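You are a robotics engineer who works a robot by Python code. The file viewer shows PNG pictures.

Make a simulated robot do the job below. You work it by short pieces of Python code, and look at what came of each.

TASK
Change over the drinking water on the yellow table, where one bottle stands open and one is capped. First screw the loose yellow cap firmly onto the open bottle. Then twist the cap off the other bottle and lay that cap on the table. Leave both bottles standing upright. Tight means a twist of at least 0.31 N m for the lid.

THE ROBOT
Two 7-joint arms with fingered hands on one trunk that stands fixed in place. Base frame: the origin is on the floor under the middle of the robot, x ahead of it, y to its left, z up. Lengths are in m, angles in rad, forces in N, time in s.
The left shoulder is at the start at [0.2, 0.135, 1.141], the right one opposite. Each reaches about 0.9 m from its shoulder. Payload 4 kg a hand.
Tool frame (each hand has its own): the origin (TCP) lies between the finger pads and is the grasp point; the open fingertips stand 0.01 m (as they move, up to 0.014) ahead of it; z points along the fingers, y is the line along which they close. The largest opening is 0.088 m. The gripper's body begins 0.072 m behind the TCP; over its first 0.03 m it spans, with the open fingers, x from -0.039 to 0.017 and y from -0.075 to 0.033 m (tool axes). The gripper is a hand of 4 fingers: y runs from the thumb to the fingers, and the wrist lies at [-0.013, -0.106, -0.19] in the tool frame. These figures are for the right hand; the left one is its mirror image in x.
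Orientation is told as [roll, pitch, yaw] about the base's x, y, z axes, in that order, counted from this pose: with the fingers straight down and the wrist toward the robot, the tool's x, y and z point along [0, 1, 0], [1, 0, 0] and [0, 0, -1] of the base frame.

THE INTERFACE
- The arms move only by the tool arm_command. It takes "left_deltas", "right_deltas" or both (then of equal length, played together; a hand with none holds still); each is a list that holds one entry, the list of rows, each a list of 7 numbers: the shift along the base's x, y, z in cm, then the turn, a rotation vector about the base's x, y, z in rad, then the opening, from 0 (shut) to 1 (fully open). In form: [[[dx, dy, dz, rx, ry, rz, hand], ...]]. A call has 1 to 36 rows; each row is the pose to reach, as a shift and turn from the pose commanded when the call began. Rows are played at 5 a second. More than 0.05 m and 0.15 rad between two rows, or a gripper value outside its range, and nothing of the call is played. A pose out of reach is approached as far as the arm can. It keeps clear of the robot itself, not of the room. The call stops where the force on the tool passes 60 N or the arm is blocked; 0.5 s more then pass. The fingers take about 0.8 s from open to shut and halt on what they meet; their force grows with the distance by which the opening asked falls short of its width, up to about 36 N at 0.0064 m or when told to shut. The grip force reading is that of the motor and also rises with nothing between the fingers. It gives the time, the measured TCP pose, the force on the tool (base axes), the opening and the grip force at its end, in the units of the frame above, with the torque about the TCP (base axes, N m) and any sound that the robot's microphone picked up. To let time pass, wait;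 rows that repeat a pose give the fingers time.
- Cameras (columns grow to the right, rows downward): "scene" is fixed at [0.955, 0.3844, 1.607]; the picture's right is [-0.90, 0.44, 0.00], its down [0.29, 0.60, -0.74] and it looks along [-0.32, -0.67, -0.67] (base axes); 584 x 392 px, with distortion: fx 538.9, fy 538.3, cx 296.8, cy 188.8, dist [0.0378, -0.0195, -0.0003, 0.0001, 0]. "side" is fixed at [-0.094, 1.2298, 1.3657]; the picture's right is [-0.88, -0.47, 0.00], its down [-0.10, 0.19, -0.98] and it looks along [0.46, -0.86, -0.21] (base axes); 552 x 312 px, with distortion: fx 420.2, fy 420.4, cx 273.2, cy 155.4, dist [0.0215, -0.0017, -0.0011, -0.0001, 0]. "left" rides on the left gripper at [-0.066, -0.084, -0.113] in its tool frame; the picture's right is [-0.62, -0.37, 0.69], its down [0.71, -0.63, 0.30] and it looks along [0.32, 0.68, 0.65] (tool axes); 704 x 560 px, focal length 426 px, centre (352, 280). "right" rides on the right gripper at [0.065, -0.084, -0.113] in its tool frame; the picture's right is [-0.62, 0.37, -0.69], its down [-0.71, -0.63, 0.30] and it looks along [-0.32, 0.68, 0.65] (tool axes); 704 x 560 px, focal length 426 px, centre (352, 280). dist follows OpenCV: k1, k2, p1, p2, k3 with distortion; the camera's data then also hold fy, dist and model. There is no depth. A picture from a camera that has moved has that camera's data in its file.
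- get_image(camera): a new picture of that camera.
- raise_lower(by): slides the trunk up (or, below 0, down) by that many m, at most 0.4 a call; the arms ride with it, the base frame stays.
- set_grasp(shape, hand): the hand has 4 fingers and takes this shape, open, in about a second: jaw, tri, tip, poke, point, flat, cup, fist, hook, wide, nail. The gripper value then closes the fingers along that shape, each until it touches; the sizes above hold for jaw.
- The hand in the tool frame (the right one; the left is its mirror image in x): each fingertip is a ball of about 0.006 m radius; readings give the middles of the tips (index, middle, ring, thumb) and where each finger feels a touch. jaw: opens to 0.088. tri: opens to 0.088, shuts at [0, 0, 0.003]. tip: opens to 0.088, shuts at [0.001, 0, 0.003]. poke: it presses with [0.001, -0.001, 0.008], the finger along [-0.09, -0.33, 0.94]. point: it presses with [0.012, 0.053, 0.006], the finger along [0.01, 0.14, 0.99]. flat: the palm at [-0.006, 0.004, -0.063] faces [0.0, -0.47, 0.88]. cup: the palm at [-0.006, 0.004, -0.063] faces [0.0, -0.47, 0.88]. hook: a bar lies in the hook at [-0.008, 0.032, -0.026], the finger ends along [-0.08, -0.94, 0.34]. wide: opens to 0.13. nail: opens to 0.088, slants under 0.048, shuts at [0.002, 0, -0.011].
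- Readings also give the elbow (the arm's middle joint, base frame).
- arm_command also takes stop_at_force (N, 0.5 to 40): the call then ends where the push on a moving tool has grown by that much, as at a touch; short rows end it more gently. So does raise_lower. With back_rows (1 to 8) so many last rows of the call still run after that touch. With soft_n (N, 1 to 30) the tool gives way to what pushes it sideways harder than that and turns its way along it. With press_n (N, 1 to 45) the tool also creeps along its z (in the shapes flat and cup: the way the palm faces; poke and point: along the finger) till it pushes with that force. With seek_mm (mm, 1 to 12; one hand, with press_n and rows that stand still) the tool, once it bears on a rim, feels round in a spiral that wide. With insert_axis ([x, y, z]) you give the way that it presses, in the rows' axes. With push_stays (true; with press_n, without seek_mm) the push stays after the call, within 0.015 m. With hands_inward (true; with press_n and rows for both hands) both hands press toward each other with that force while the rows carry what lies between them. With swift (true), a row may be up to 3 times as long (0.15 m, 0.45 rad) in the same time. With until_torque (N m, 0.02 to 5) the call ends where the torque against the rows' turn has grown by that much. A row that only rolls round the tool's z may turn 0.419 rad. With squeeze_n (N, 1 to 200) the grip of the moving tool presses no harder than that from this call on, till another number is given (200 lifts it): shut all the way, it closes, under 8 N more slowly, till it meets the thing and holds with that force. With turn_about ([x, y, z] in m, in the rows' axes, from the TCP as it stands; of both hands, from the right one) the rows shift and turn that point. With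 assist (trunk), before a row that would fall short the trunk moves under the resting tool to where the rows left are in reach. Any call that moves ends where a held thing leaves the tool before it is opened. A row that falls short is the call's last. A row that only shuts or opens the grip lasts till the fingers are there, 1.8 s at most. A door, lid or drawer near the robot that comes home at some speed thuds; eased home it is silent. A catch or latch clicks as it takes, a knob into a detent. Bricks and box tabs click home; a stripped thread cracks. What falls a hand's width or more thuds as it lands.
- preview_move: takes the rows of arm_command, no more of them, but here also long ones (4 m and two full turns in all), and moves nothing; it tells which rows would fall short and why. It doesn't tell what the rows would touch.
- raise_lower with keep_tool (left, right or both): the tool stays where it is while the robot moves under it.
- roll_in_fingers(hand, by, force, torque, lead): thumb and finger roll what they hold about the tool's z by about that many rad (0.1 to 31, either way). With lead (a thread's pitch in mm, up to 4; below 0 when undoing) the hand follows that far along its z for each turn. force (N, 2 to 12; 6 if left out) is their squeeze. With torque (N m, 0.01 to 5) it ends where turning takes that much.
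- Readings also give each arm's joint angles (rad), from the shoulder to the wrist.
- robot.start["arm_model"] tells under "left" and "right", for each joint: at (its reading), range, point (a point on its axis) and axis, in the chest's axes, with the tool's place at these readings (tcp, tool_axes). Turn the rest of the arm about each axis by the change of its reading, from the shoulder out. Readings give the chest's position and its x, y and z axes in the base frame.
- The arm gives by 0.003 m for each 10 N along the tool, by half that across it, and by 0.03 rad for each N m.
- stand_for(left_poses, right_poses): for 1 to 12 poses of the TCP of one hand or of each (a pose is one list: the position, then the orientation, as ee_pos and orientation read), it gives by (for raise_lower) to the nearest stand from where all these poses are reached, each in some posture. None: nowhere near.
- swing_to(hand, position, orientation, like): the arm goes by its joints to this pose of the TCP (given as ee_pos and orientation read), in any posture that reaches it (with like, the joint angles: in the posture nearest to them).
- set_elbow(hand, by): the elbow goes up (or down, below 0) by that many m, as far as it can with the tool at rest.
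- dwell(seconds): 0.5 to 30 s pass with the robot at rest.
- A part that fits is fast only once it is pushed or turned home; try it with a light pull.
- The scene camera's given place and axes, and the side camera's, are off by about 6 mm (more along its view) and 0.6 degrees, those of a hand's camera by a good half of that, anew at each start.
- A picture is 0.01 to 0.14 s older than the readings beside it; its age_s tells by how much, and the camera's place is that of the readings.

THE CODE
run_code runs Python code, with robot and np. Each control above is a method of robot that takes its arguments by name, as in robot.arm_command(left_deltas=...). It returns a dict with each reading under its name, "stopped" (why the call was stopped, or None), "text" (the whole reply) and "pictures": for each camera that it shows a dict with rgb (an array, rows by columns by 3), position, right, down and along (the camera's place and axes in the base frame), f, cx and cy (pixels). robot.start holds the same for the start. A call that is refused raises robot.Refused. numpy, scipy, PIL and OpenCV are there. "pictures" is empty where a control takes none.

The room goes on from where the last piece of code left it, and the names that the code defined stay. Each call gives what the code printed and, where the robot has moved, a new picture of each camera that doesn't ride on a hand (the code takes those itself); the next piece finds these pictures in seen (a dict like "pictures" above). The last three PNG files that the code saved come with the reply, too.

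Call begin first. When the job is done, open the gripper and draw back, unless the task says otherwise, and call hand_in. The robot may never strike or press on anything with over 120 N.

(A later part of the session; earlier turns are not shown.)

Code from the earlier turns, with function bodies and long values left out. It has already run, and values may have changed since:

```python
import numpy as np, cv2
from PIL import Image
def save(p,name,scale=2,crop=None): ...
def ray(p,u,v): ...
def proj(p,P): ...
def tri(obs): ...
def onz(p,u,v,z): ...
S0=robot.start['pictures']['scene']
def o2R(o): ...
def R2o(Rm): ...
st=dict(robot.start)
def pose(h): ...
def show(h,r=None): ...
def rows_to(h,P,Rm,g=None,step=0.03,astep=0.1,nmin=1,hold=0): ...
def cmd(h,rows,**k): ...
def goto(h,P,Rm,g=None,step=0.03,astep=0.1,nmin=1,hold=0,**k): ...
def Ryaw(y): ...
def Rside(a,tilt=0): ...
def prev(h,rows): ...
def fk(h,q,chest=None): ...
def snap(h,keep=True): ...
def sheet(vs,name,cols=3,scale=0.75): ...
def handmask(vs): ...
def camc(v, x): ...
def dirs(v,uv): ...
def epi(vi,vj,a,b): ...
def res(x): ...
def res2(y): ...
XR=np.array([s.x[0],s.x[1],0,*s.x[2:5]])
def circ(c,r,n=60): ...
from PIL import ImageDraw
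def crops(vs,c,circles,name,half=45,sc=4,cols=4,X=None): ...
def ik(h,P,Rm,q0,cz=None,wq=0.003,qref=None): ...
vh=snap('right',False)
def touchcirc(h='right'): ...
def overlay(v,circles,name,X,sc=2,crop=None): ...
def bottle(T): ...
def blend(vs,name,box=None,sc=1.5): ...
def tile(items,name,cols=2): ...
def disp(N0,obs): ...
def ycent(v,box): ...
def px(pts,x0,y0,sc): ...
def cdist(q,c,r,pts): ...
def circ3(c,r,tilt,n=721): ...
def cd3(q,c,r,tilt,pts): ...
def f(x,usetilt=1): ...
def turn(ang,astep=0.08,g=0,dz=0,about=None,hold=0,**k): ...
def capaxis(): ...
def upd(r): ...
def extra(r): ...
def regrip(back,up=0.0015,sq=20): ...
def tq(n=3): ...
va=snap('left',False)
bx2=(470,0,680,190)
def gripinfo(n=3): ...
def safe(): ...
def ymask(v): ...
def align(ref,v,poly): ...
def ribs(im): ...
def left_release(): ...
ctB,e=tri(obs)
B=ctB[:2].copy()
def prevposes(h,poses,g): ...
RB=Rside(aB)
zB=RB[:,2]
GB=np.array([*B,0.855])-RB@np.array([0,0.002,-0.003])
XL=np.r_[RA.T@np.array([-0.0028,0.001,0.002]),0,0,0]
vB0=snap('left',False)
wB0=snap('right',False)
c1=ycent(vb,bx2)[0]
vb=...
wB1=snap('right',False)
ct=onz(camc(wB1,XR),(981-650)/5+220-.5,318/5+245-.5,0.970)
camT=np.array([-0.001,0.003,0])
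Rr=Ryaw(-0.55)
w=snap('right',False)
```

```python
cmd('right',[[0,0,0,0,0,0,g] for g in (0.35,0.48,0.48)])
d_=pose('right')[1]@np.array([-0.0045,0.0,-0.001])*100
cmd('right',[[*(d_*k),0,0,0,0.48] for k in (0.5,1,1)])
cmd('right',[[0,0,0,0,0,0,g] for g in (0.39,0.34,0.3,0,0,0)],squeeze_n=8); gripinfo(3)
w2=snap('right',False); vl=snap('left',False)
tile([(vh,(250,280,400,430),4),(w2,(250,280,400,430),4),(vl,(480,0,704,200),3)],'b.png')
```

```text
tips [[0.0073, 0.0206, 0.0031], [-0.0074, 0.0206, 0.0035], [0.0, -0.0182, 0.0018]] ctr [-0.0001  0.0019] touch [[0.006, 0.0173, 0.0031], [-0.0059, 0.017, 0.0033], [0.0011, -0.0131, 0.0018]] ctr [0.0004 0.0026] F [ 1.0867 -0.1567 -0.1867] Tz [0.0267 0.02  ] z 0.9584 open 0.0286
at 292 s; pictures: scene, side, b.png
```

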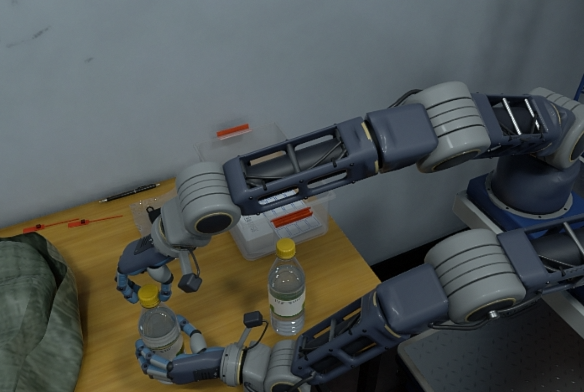

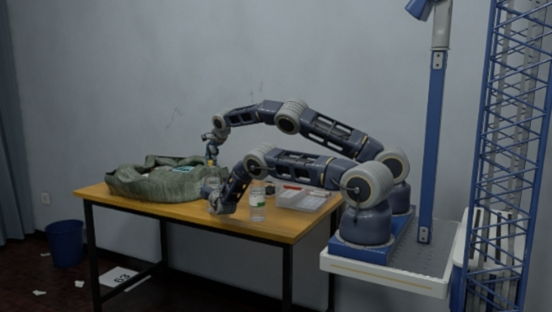

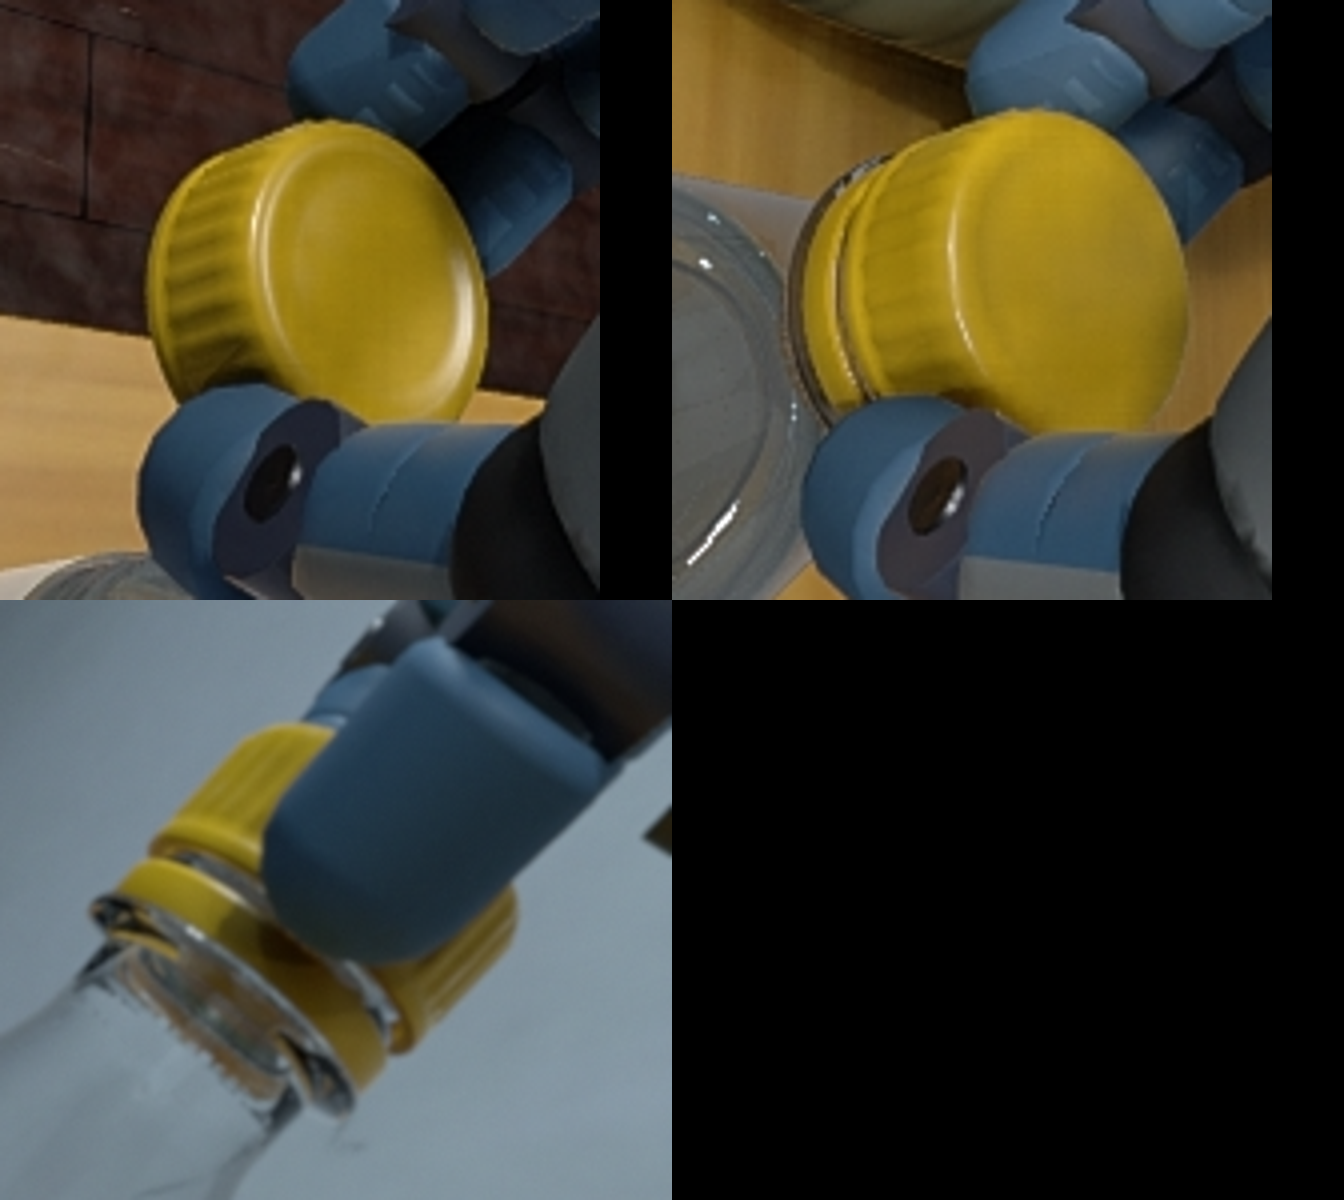

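```python
cmd('right',[[0,0,0,0,0,0,0]]*3,squeeze_n=20)
cmd('right',[[0,0,0,0,0,0,0]]*5,squeeze_n=32); gripinfo(2)
capT=np.array([0.0,0.002,0.003]); U=[snap('left',False)]
for i in range(9):
    r=turn(0.07,astep=0.035,hold=0)
    if not safe(): print('ABORT',extra(r)); break
    print('   ',st['right_touch'],extra(r)[1:]); U.append(snap('left',False))
tile([(p,(490,10,690,190),2) for p in U],'b.png',4)
```

```text
tips [[0.0065, 0.0192, 0.0038], [-0.0076, 0.0183, 0.0025], [-0.001, -0.0156, 0.0019]] ctr [0.0005 0.0023] touch [[0.0064, 0.0173, 0.003], [-0.007, 0.016, 0.0027], [0.0001, -0.0134, 0.0017]] ctr [0.0011 0.0024] F [ 0.8    0.535 -0.235] Tz [ 0.085 -0.05 ] z 0.9584 open 0.0218
right t 295.7 pos [0.9382, -0.1594, 0.9593] ori [-0.005, -0.001, -0.477] F [0.5, 2.2, -0.2] T [0.03, -0.01, 0.0] open 0.0218 gf 32.2 stop None
   left F [-0.2, -0.6, 0.6] T [-0.02, -0.06, -0.03] []
    [[0.0061, 0.0169, 0.003], [-0.0071, 0.0158, 0.0027], None, [0.0012, -0.0131, 0.002]] []
right t 296.5 pos [0.9386, -0.1595, 0.9595] ori [0.002, 0.002, -0.408] F [-0.2, -0.1, -0.1] T [-0.03, -0.01, 0.03] open 0.0216 gf 32.3 stop None
   left F [0.9, 0.2, 0.7] T [0.01, -0.05, 0.0] []
    [[0.0054, 0.0173, 0.0026], [-0.0067, 0.0159, 0.0024], None, [0.0024, -0.0131, 0.0019]] []
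right t 297.3 pos [0.9381, -0.1597, 0.9593] ori [0.004, 0.002, -0.337] F [0.5, -0.3, 0.1] T [-0.01, -0.04, -0.15] open 0.0216 gf 31.9 stop None
   left F [0.7, 0.1, 1.6] T [-0.01, -0.04, 0.14] []
    [[0.0048, 0.0176, 0.003], [-0.0059, 0.0163, 0.0032], None, [0.0027, -0.0126, 0.0019]] []
right t 298.2 pos [0.9385, -0.1598, 0.9594] ori [0.001, -0.004, -0.272] F [-0.2, 0.0, 0.2] T [-0.01, 0.02, -0.26] open 0.0216 gf 32.3 stop None
   left F [1.6, 0.0, -0.1] T [0.03, -0.04, 0.23] []
    [[0.0048, 0.0168, 0.0028], [-0.0063, 0.0166, 0.0026], None, [0.0017, -0.0127, 0.0024]] []
right t 298.8 pos [0.9368, -0.1607, 0.9587] ori [-0.001, -0.003, -0.211] F [0.3, -0.6, 0.4] T [-0.02, -0.04, -0.44] open 0.0212 gf 32.1 stop None
   left F [0.3, 0.4, 1.5] T [0.0, -0.05, 0.43] []
    [[0.0078, 0.0161, 0.0027], [-0.0068, 0.0146, 0.0036], None, [0.003, -0.0128, 0.0025]] []
right t 299.6 pos [0.9377, -0.1609, 0.9589] ori [-0.005, -0.004, -0.14] F [0.0, -1.6, 0.3] T [-0.04, -0.02, -0.51] open 0.0213 gf 32.5 stop None
   left F [0.8, 0.7, 0.5] T [0.04, -0.01, 0.49] []
    [[0.0065, 0.0175, 0.0029], [-0.0069, 0.0152, 0.0032], None, [0.0031, -0.0126, 0.001]] []
right t 300.2 pos [0.938, -0.1612, 0.9591] ori [-0.005, -0.003, -0.076] F [-0.5, -1.5, -0.1] T [-0.02, -0.03, -0.55] open 0.021 gf 31.8 stop None
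   left F [0.9, 1.4, 1.4] T [0.05, -0.05, 0.53] []
    [[0.0061, 0.0191, 0.0034], [-0.007, 0.0149, 0.0027], None, [0.0038, -0.0127, 0.0023]] []
right t 301.0 pos [0.9372, -0.1615, 0.9598] ori [0.001, -0.005, -0.003] F [0.2, -1.8, -0.4] T [-0.02, 0.01, -0.62] open 0.0211 gf 32.3 stop None
   left F [1.3, 1.8, 2.5] T [0.06, -0.04, 0.58] []
    [[0.0067, 0.0179, 0.0042], [-0.0072, 0.0148, 0.003], None, [0.0062, -0.0135, 0.0014]] []
right t 301.9 pos [0.9371, -0.161, 0.9604] ori [0.001, -0.002, 0.063] F [-0.3, -1.4, 0.0] T [-0.08, -0.05, -0.63] open 0.0215 gf 32.3 stop None
   left F [0.8, 2.3, 1.8] T [0.07, -0.03, 0.59] []
    [[0.0052, 0.0176, 0.0035], [-0.0052, 0.0154, 0.0035], None, [0.0069, -0.0128, 0.0021]] []
at 302 s; pictures: scene, side, b.png
```

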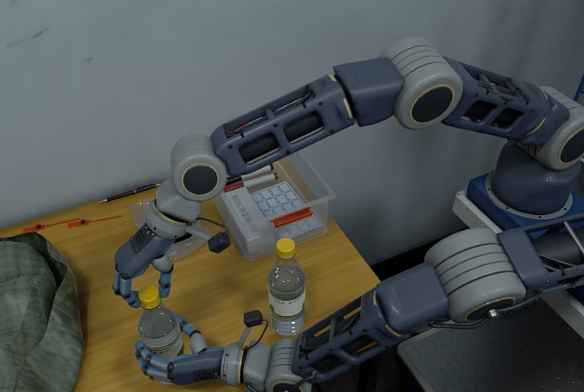

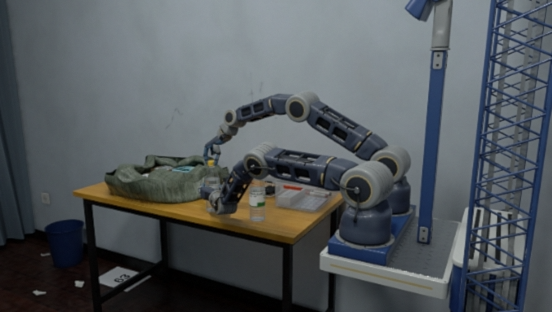

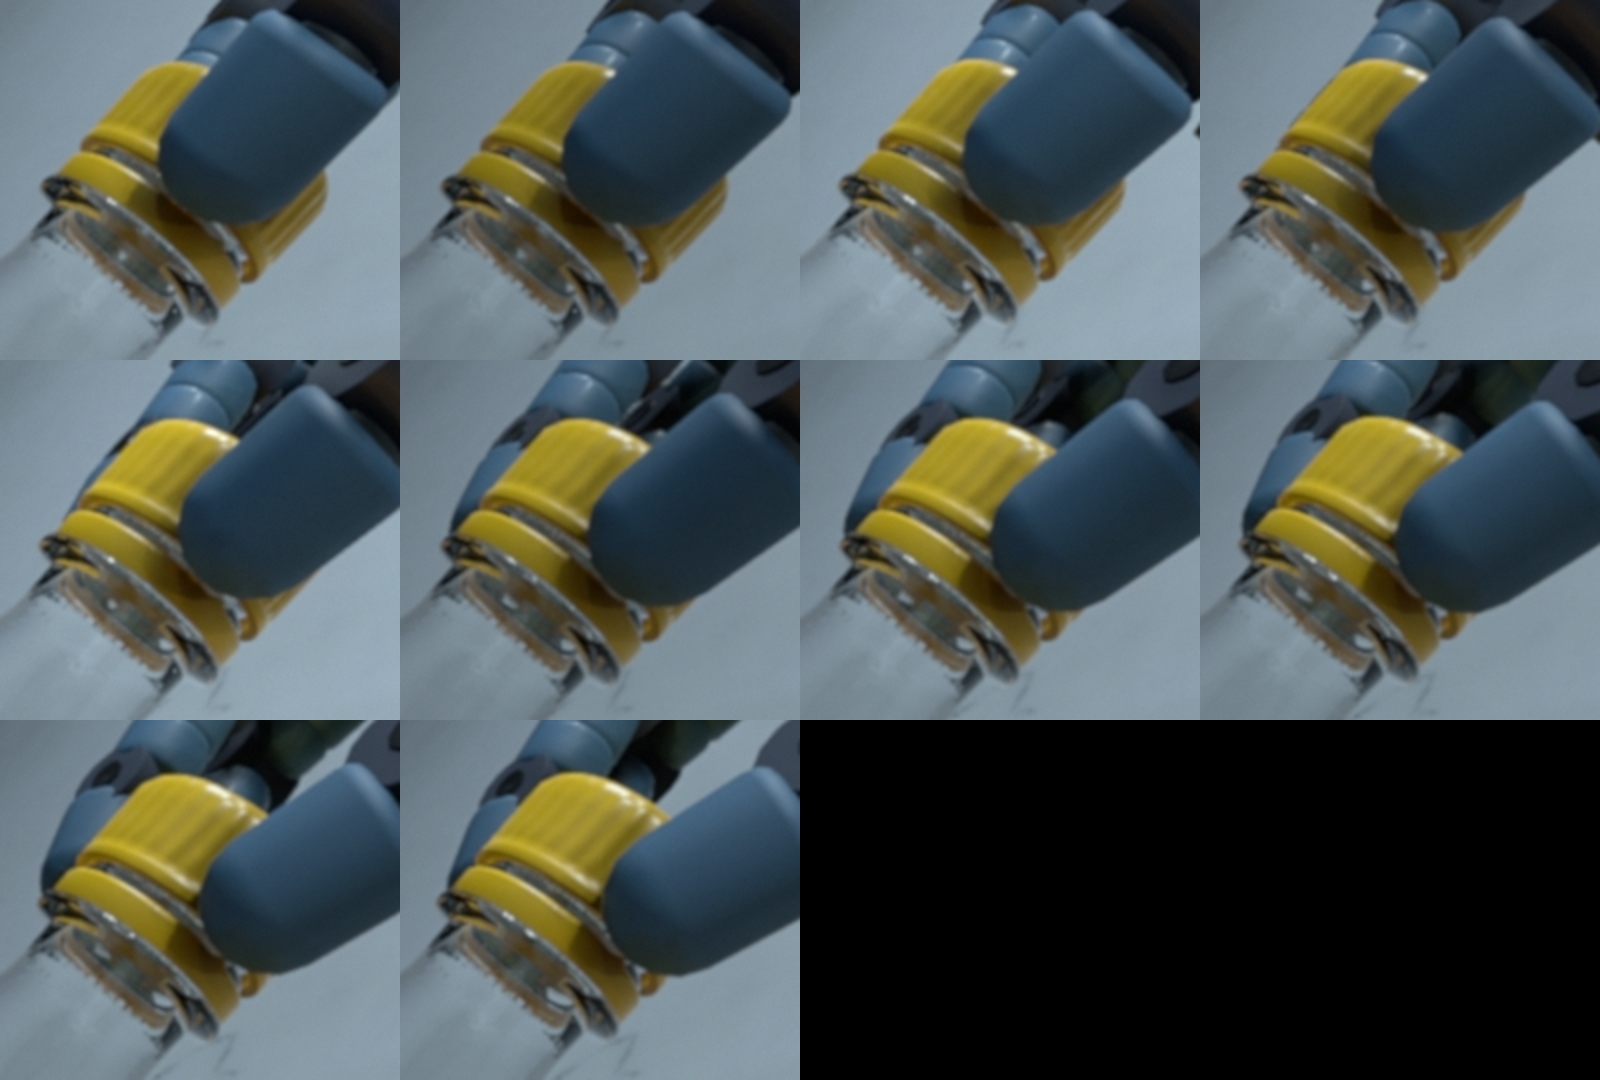

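```python
print(tq(2),st['right_touch'],st['right_fingertips'],st['left_fingertips'])
U.append(snap('left',False))
tile([(p,(515,35,625,135),4) for p in U[3:]],'a.png',4)
tile([(p,(260,260,480,440),3) for p in (U[0],U[6],U[-1])],'b.png',2)
```

```text
[-0.655  0.61 ] [[0.0047, 0.0181, 0.0024], [-0.0063, 0.0152, 0.0029], None, [0.0071, -0.0129, 0.0015]] [[0.0047, 0.0219, 0.0034], [-0.008, 0.0171, 0.0033], [-0.0212, -0.0044, -0.0559], [0.0085, -0.0158, 0.002]] [[-0.0044, 0.0332, 0.0031], [0.0091, 0.0324, 0.0032], [0.0231, 0.0334, -0.0004], [-0.0005, -0.0329, 0.0033]]
at 303 s; pictures: scene, side, a.png, b.png
```

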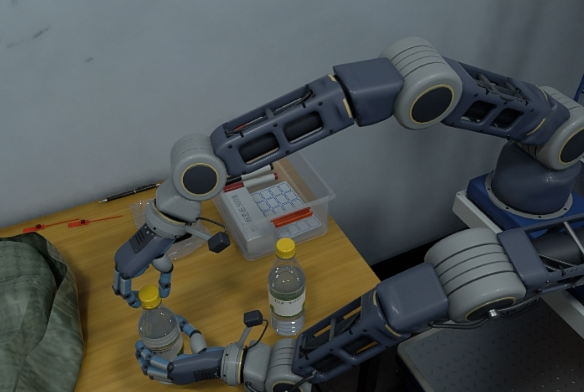

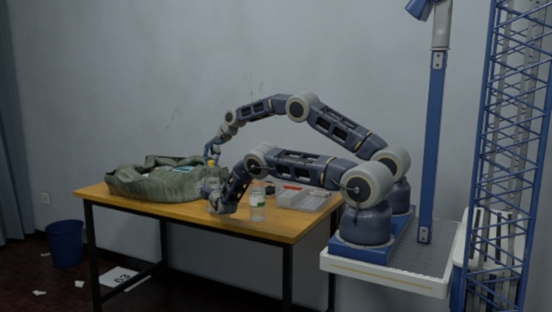

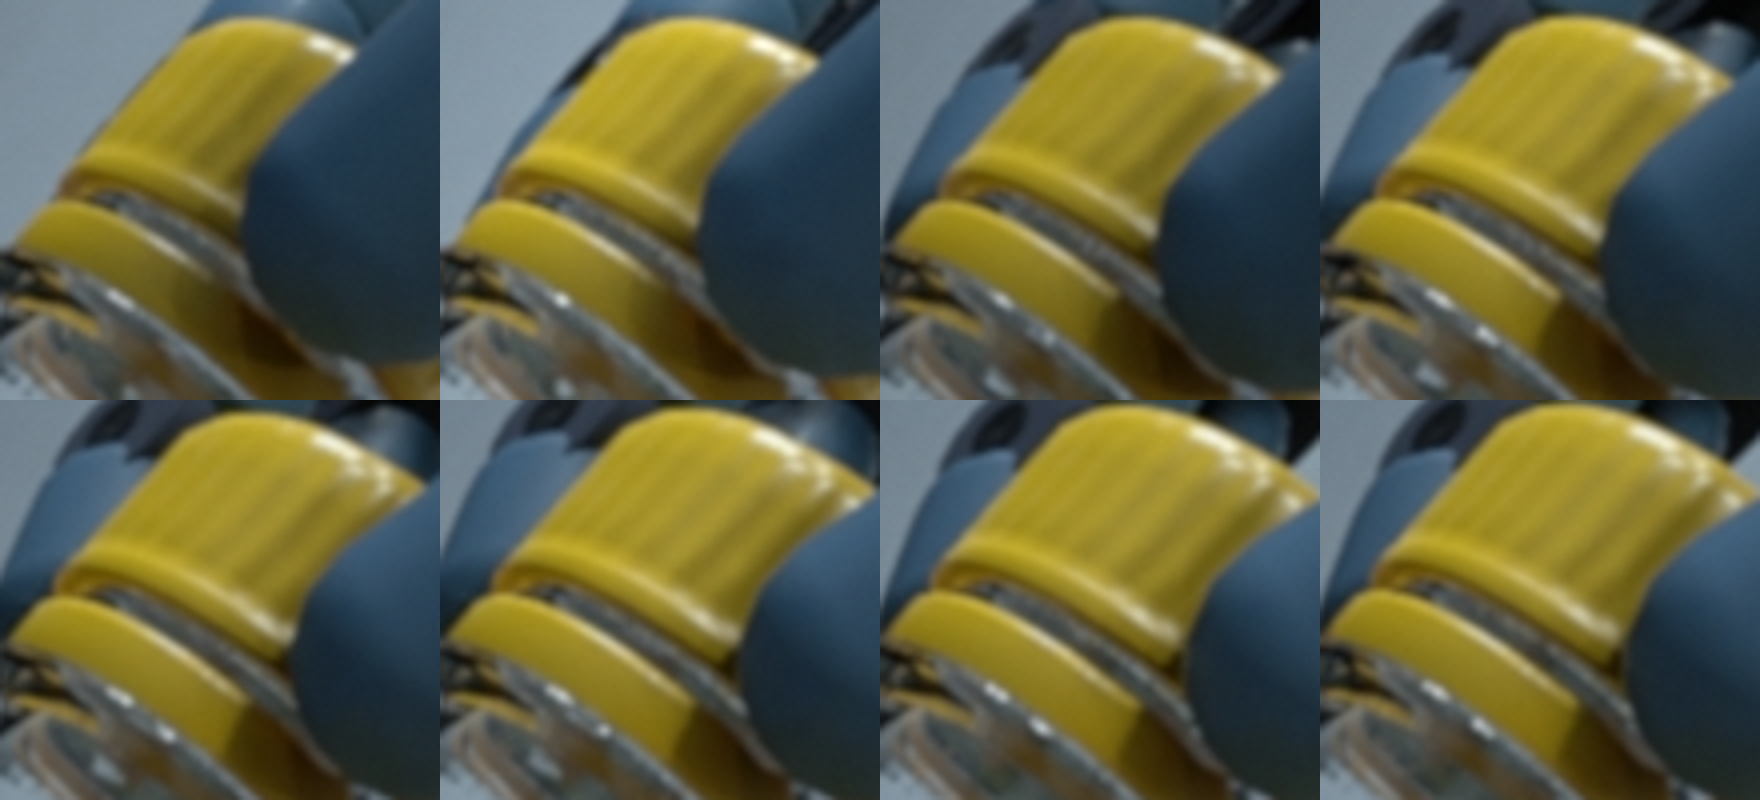

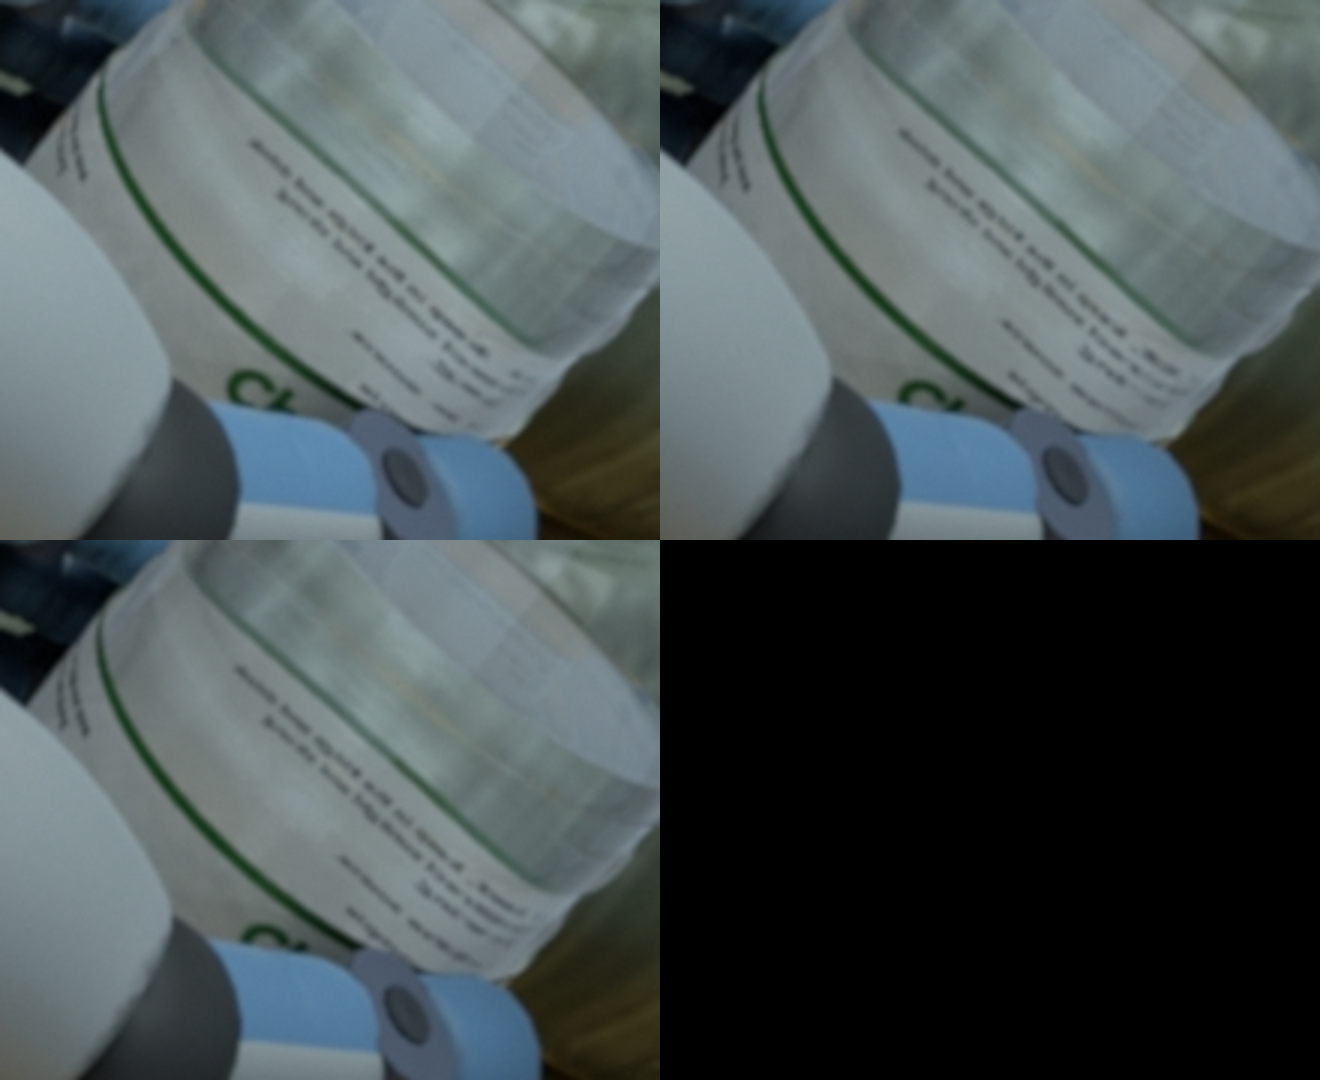

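```python
cmd('left',[[0,0,0,0,0,0,0]]*2,squeeze_n=35)
cmd('right',[[0,0,0,0,0,0,0]]*3,squeeze_n=200); show('right'); print(st['right_fingertips'])
U2=[snap('left',False)]
for i in range(5):
    r=turn(0.05,astep=0.025,hold=0)
    if not safe(): print('ABORT',extra(r)); break
    print('   ',st['right_fingertips'],extra(r)[1:]); U2.append(snap('left',False))
    if st['right_fingertips'][3][0]>0.012: break
tile([(p,(515,35,645,165),3) for p in U2],'a.png',3)
```

```text
right t 304.3 pos [0.938, -0.1592, 0.9606] ori [-0.001, 0.0, 0.068] F [-0.2, 0.8, 0.8] T [-0.05, -0.06, -0.48] open 0.02 gf 35.9 stop None
[[0.0127, 0.0167, 0.0037], [-0.0062, 0.021, 0.0039], [-0.0212, -0.0044, -0.0559], [0.0045, -0.0131, 0.0012]]
right t 305.2 pos [0.9379, -0.1596, 0.9606] ori [-0.003, -0.003, 0.119] F [0.8, 1.2, -0.2] T [-0.02, -0.09, -0.63] open 0.0197 gf 36.2 stop None
   left F [-0.4, -1.1, 2.1] T [0.11, -0.07, 0.64] []
    [[0.0127, 0.0167, 0.0037], [-0.0062, 0.021, 0.0039], [-0.0212, -0.0044, -0.0559], [0.0045, -0.0131, 0.0012]] []
right t 306.0 pos [0.9379, -0.1587, 0.96] ori [-0.003, -0.006, 0.172] F [-0.5, 3.9, -0.6] T [-0.02, -0.08, -0.13] open 0.0189 gf 36.3 stop None
   left F [3.5, -5.6, 3.5] T [0.13, 0.12, 0.12] []
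    [[0.0069, 0.01, 0.0012], [-0.0041, 0.0206, 0.0032], [-0.0212, -0.0044, -0.0559], [-0.0011, -0.0095, 0.0003]] []
right t 306.9 pos [0.9375, -0.1589, 0.9618] ori [-0.003, -0.005, 0.22] F [0.7, 0.7, 0.7] T [0.0, -0.02, 0.02] open 0.0001 gf 2.5 stop stopped in row 2 (right hand): the held thing left the tool; the commanded pose is now the measured one
   left F [-1.5, -0.1, 2.7] T [0.14, 0.07, -0.01] []
ABORT ["right joints allow a turn about the tool's z of: [1.222, -0.524]", 'stopped in row 2 (right hand): the held thing left the tool; the commanded pose is now the measured one']
at 307 s; pictures: scene, side, a.png
```

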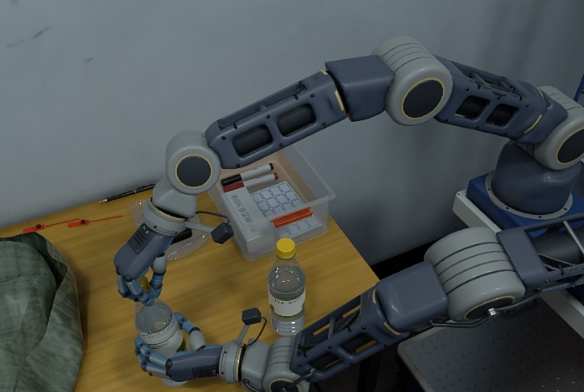

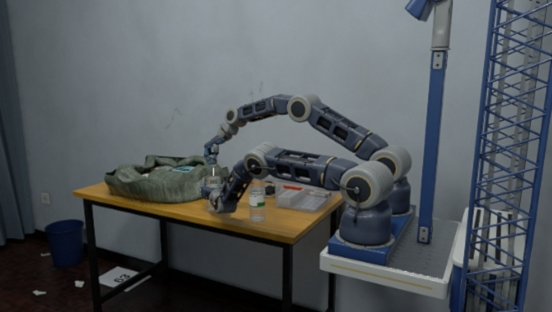

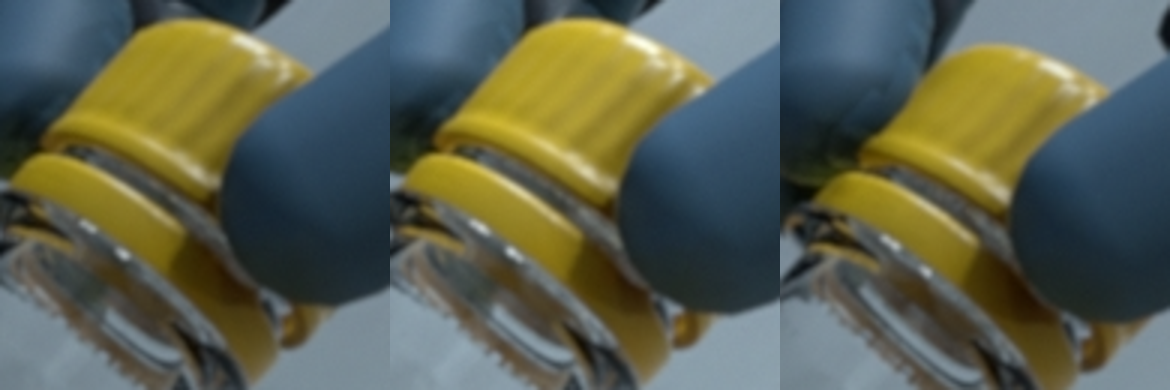

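```python
print(st['right_fingertips'],st.get('right_touch')); show('left'); print(st['left_fingertips'],st['left_touch'])
w=snap('right',False); vl=snap('left',False); save(w,'a.png',3,(180,230,480,500)); blend([U[0],vl],'b.png',sc=1.5)
```

```text
[[0.0068, 0.0047, 0.0039], [-0.0066, 0.0064, 0.0033], [-0.0205, -0.0067, -0.0462], [0.0004, -0.004, 0.0033]] [None, [-0.0122, 0.0066, 0.0048], None, None]
left t 306.9 pos [0.9399, -0.1664, 0.8576] ori [-1.561, -0.002, 0.321] F [-1.5, -0.1, 2.7] T [0.14, 0.07, -0.01] open 0.0413 gf 35.2 stop stopped in row 2 (right hand): the held thing left the tool; the commanded pose is now the measured one
[[-0.0055, 0.0334, 0.0043], [0.0094, 0.0331, 0.0023], [0.0231, 0.0334, -0.0004], [-0.0016, -0.032, 0.0036]] [[-0.0057, 0.0304, 0.0028], [0.0092, 0.0289, 0.0025], [0.0225, 0.0296, 0.0006], [-0.0005, -0.0282, 0.0033]]
at 307 s; pictures: a.png, b.png
```

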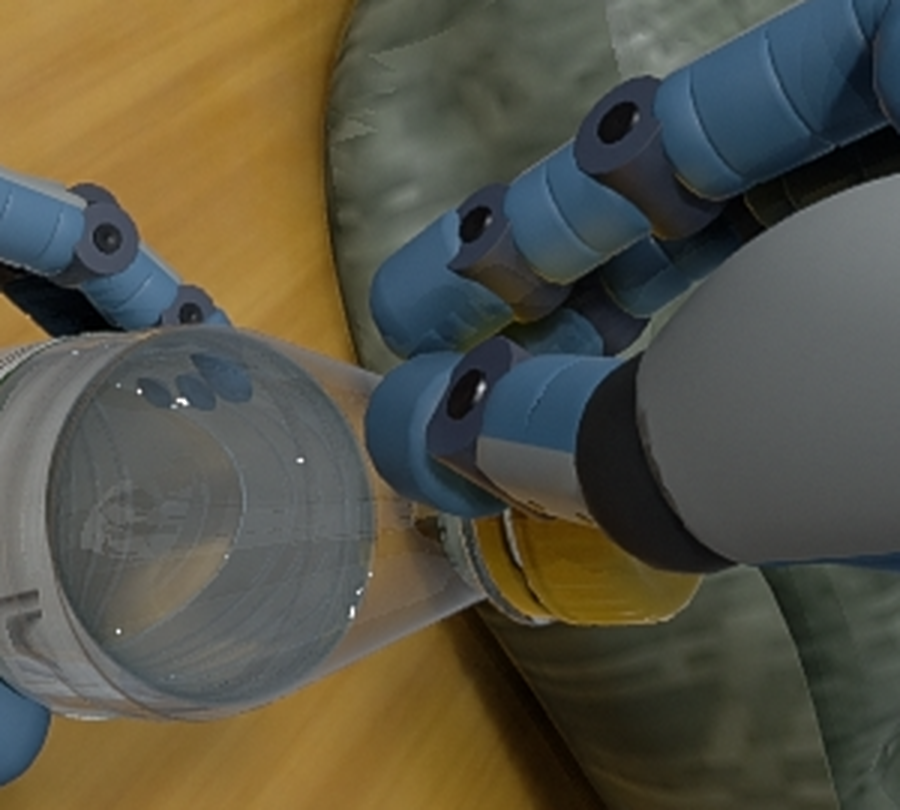

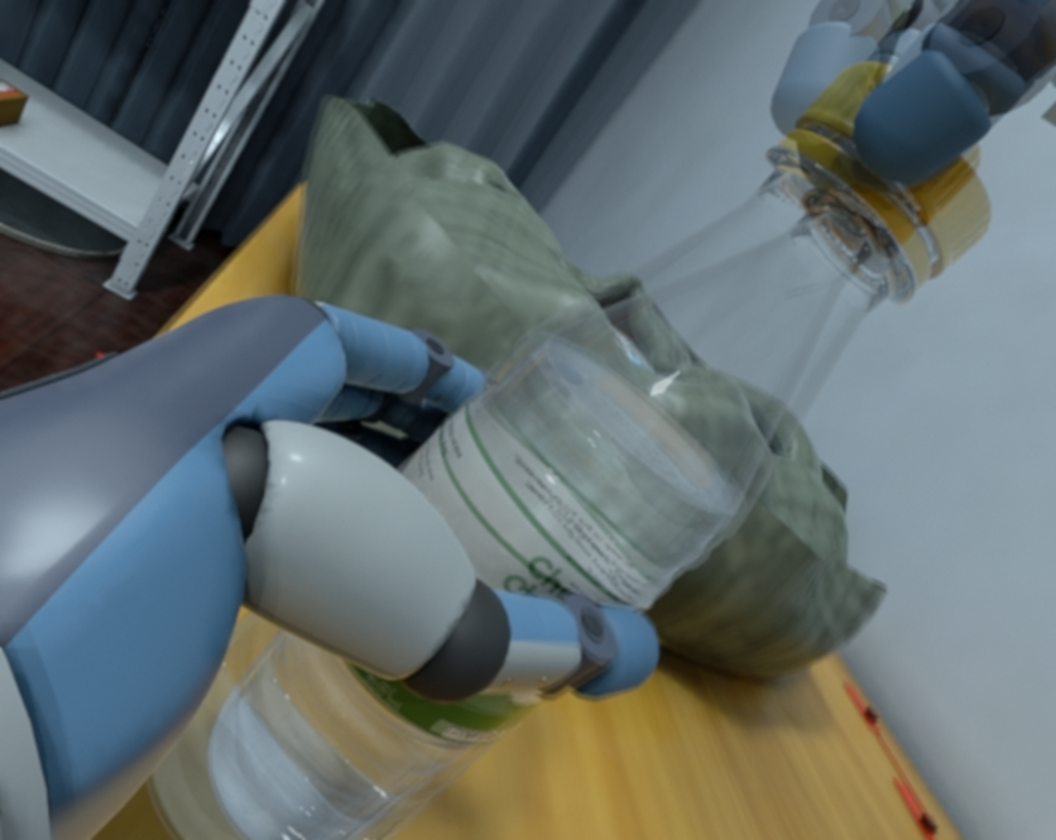

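```python
tx=pose('right')[1][:,0].copy(); tx[2]=0
cmd('right',[[*(tx*a+[0,0,z]),0,0,0,0] for a,z in [(0.3,0),(0.6,0.1),(0.9,0.4),(1.2,1),(1.4,2),(1.5,3.5),(1.5,5)]]); show('right'); show('left')
goto('right',[0.915,-0.185,1.025],Ryaw(0.0),g=0.55,step=0.01,hold=3); show('left')
w=snap('right',False); vl=snap('left',False); Sx=robot.get_image(camera='scene')['pictures']['scene']
overlay(w,bottle(B),'a.png',XR,2,(0,150,500,500)); overlay(vl,bottle(B),'b.png',XL,1.5); tile([(S0,(110,260,230,392),5),(Sx,(110,260,230,392),5)],'c.png')
```

```text
right t 308.8 pos [0.934, -0.1434, 1.0119] ori [-0.005, -0.003, 0.22] F [-0.6, 0.3, 0.1] T [-0.02, -0.01, 0.03] open 0.0001 gf 35.6 stop None
left t 308.8 pos [0.9414, -0.1661, 0.8558] ori [-1.563, 0.003, 0.322] F [-0.7, 1.5, 4.4] T [0.12, 0.15, 0.02] open 0.0413 gf 35.1 stop None
right t 310.5 pos [0.9141, -0.1871, 1.0234] ori [0.004, 0.001, -0.002] F [0.0, 0.2, 0.4] T [0.01, -0.03, -0.01] open 0.0485 gf 0.0 stop None
left t 310.5 pos [0.9414, -0.1661, 0.8559] ori [-1.563, 0.003, 0.322] F [-1.1, 0.4, 4.1] T [0.1, 0.12, 0.01] open 0.0413 gf 34.8 stop None
at 311 s; pictures: scene, side, a.png, b.png, c.png
```

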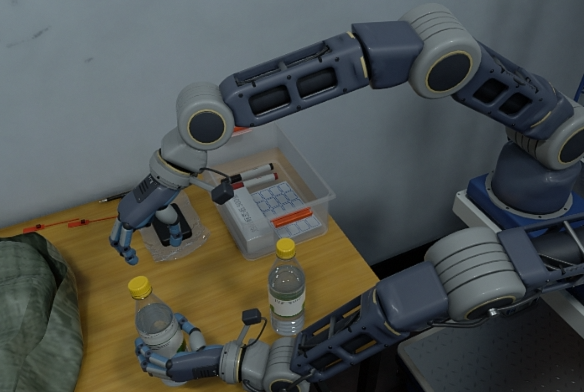

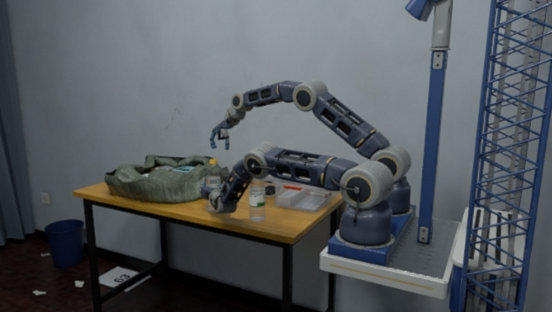

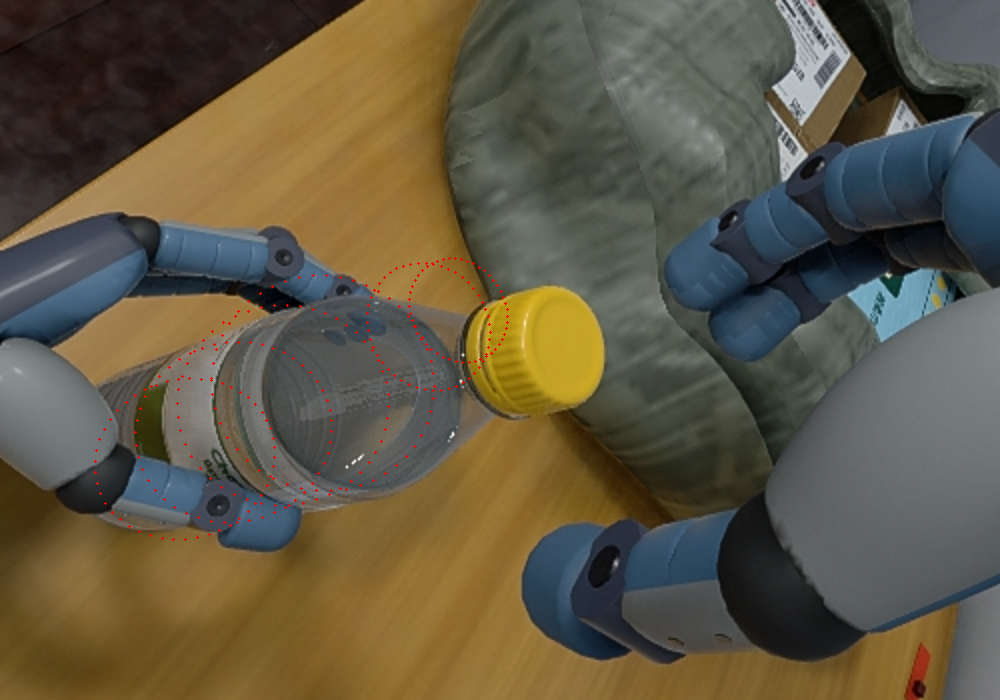

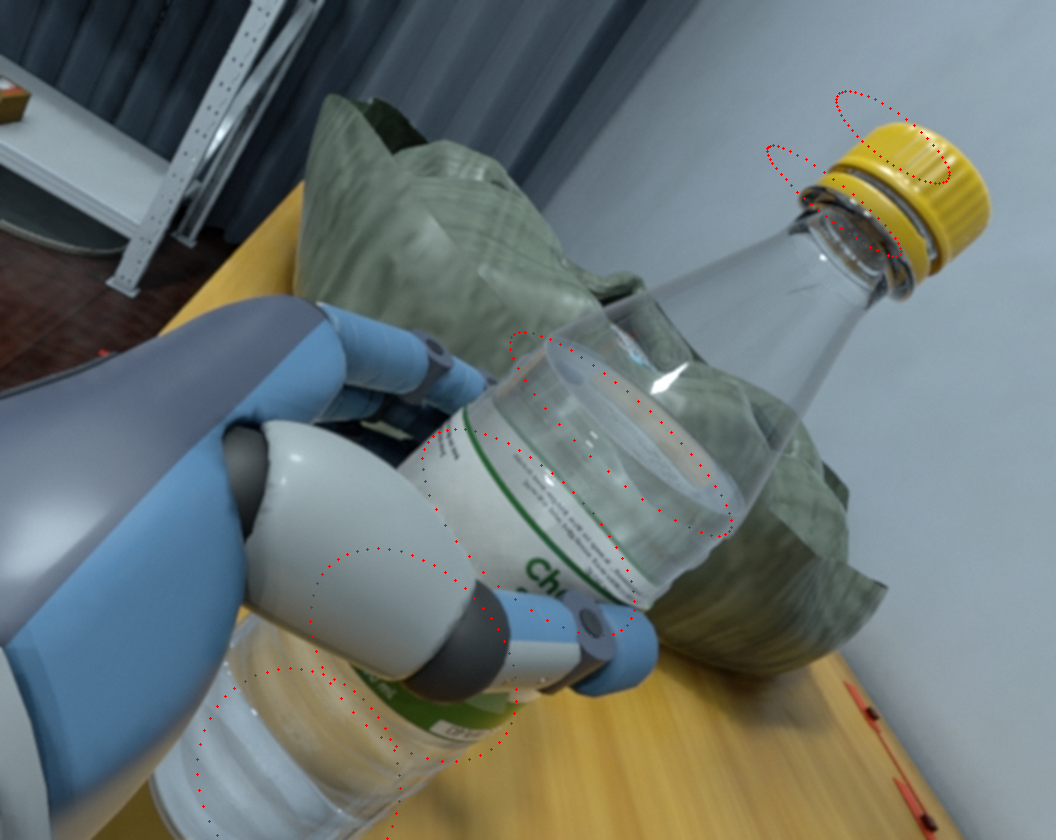

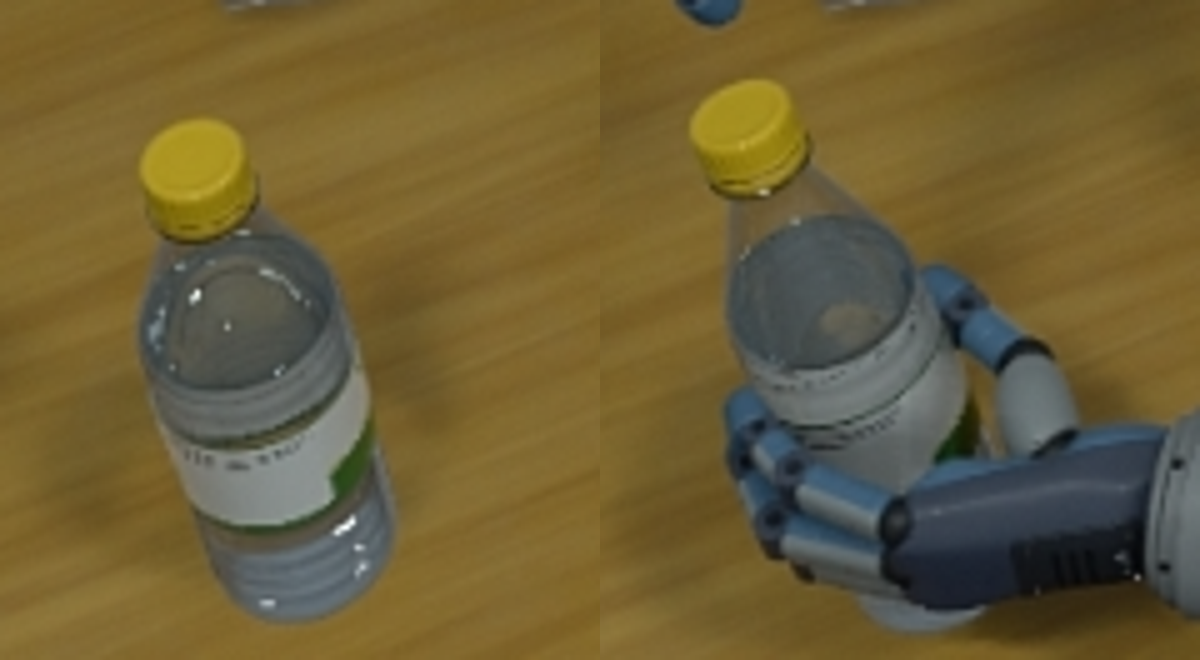

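```python
qs=dict(S0); 
# scene bias from the known upright cap
b0=proj(S0,ctB)[0]-np.array([110+193/5-.5,260+159/5-.5])
top,e=tri([(camc(w,XR),562/2-.5,150+347/2-.5),(S0,110+143/5-.5+b0[0],260+116/5-.5+b0[1])]);print('top',top,e)
p,Rm=pose('left'); gc=p+Rm@np.array([0.005,0.001,0.0]); ax=(top-gc)/np.linalg.norm(top-gc); print(gc,ax,np.degrees(np.arccos(ax[2])))
def overlay_ax(v,X,name,top,ax,sc=1.5,crop=None):
    q=camc(v,X) if X is not None else v
    im=Image.fromarray(np.asarray(v['rgb']).astype(np.uint8)); x0,y0=0,0
    if crop: im=im.crop(crop); x0,y0=crop[:2]
    im=im.resize((int(im.width*sc),int(im.height*sc)),Image.BICUBIC); d=ImageDraw.Draw(im)
    tl=np.cross([0,0,1],ax)
    for h_,r in [(0,0.0145),(0.019,0.016),(0.08,0.0315),(0.11,0.0315),(0.16,0.0315),(0.214,0.029)]:
        for p in (proj(q,circ3(top-h_*ax,r,tl,50))-[x0,y0]+0.5)*sc: d.ellipse([p[0]-1,p[1]-1,p[0]+1,p[1]+1],fill=(255,0,0))
    im.save(name)
overlay_ax(vl,XL,'a.png',top,ax); overlay_ax(w,XR,'b.png',top,ax,2,(0,150,500,500))
```

```text
top [ 0.9503 -0.1821  0.9684] [0.0001, 0.0001]
[ 0.9423 -0.1658  0.8509] [ 0.0669 -0.1377  0.9882] 8.808339171430434
at 311 s; pictures: a.png, b.png
```

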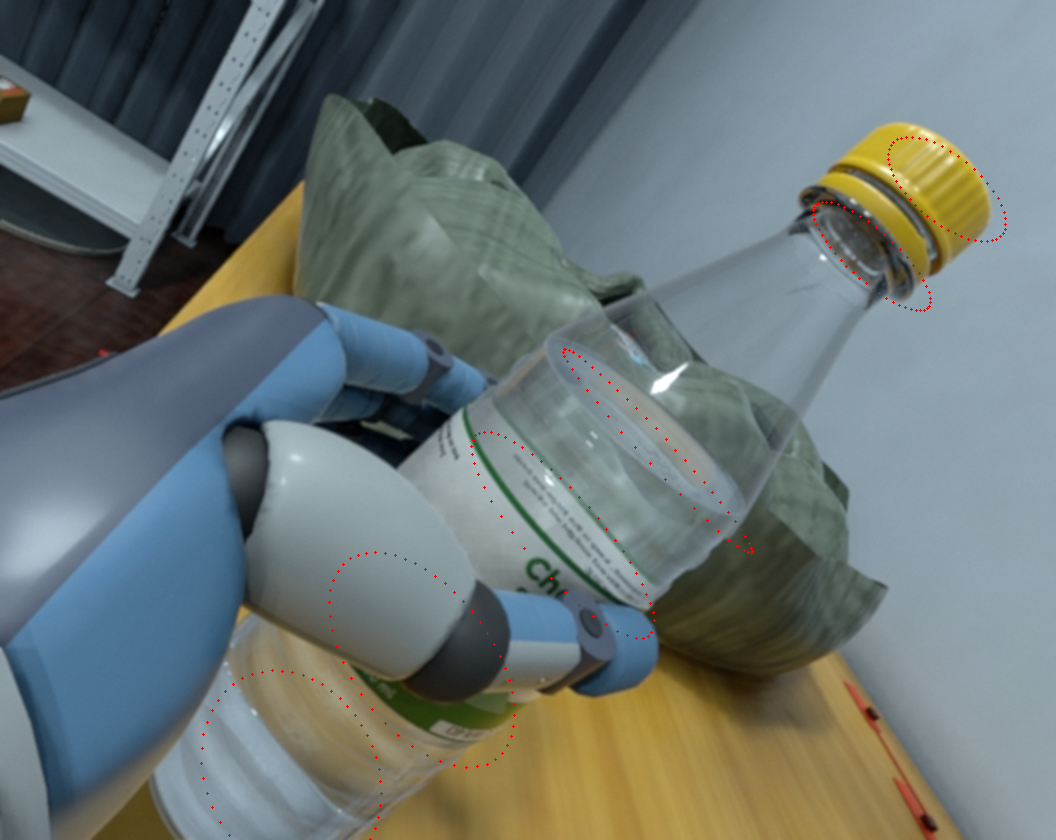

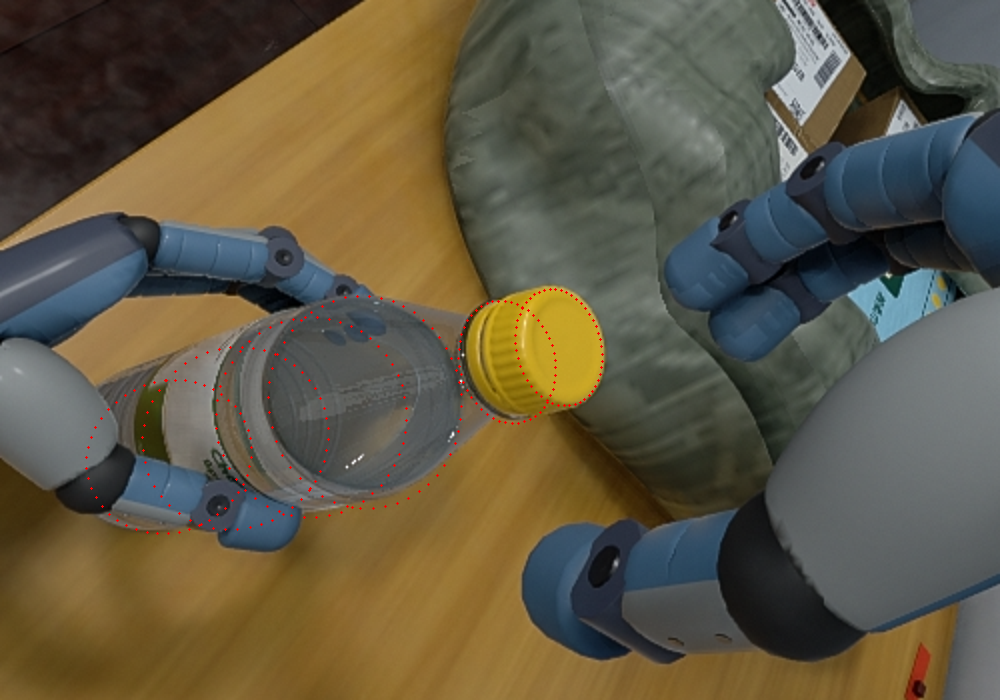

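```python
for sq in (20,10,6):
    cmd('left',[[0,0,0,0,0,0,0]]*3,squeeze_n=sq)
show('left')
p,Rm=pose('left')
for k in range(3):
    cmd('left',[[*(-zB*0.55*i/4+[0,0,-0.03*i/4]),0,0,0,0] for i in (1,2,3,4,4)]); show('left')
    vl=snap('left',False); print(ycent(vl,bx2))
w=snap('right',False)
blend([vB0,vl],'b.png',sc=1.5); overlay(w,bottle(B),'a.png',XR,2,(0,150,500,500))
```

```text
left t 313.6 pos [0.9413, -0.1665, 0.8554] ori [-1.565, 0.001, 0.322] F [-0.1, -0.1, 2.2] T [0.03, 0.07, -0.01] open 0.0532 gf 6.2 stop None
left t 314.7 pos [0.9377, -0.1607, 0.8562] ori [-1.565, 0.001, 0.321] F [-0.7, 0.3, 1.4] T [-0.02, 0.09, 0.03] open 0.0542 gf 5.9 stop None
(array([609.231 , 119.5319]), np.int64(3991))
left t 315.8 pos [0.9356, -0.157, 0.8555] ori [-1.565, -0.001, 0.321] F [-1.1, 0.3, 1.8] T [0.0, 0.03, -0.04] open 0.0542 gf 6.4 stop None
(array([604.2691, 110.1993]), np.int64(4560))
left t 316.9 pos [0.9354, -0.1515, 0.8559] ori [-1.565, -0.001, 0.321] F [-0.9, -0.7, 0.6] T [-0.05, 0.04, 0.02] open 0.0546 gf 6.0 stop None
(array([596.2069,  99.0162]), np.int64(5321))
at 317 s; pictures: scene, side, b.png, a.png
```

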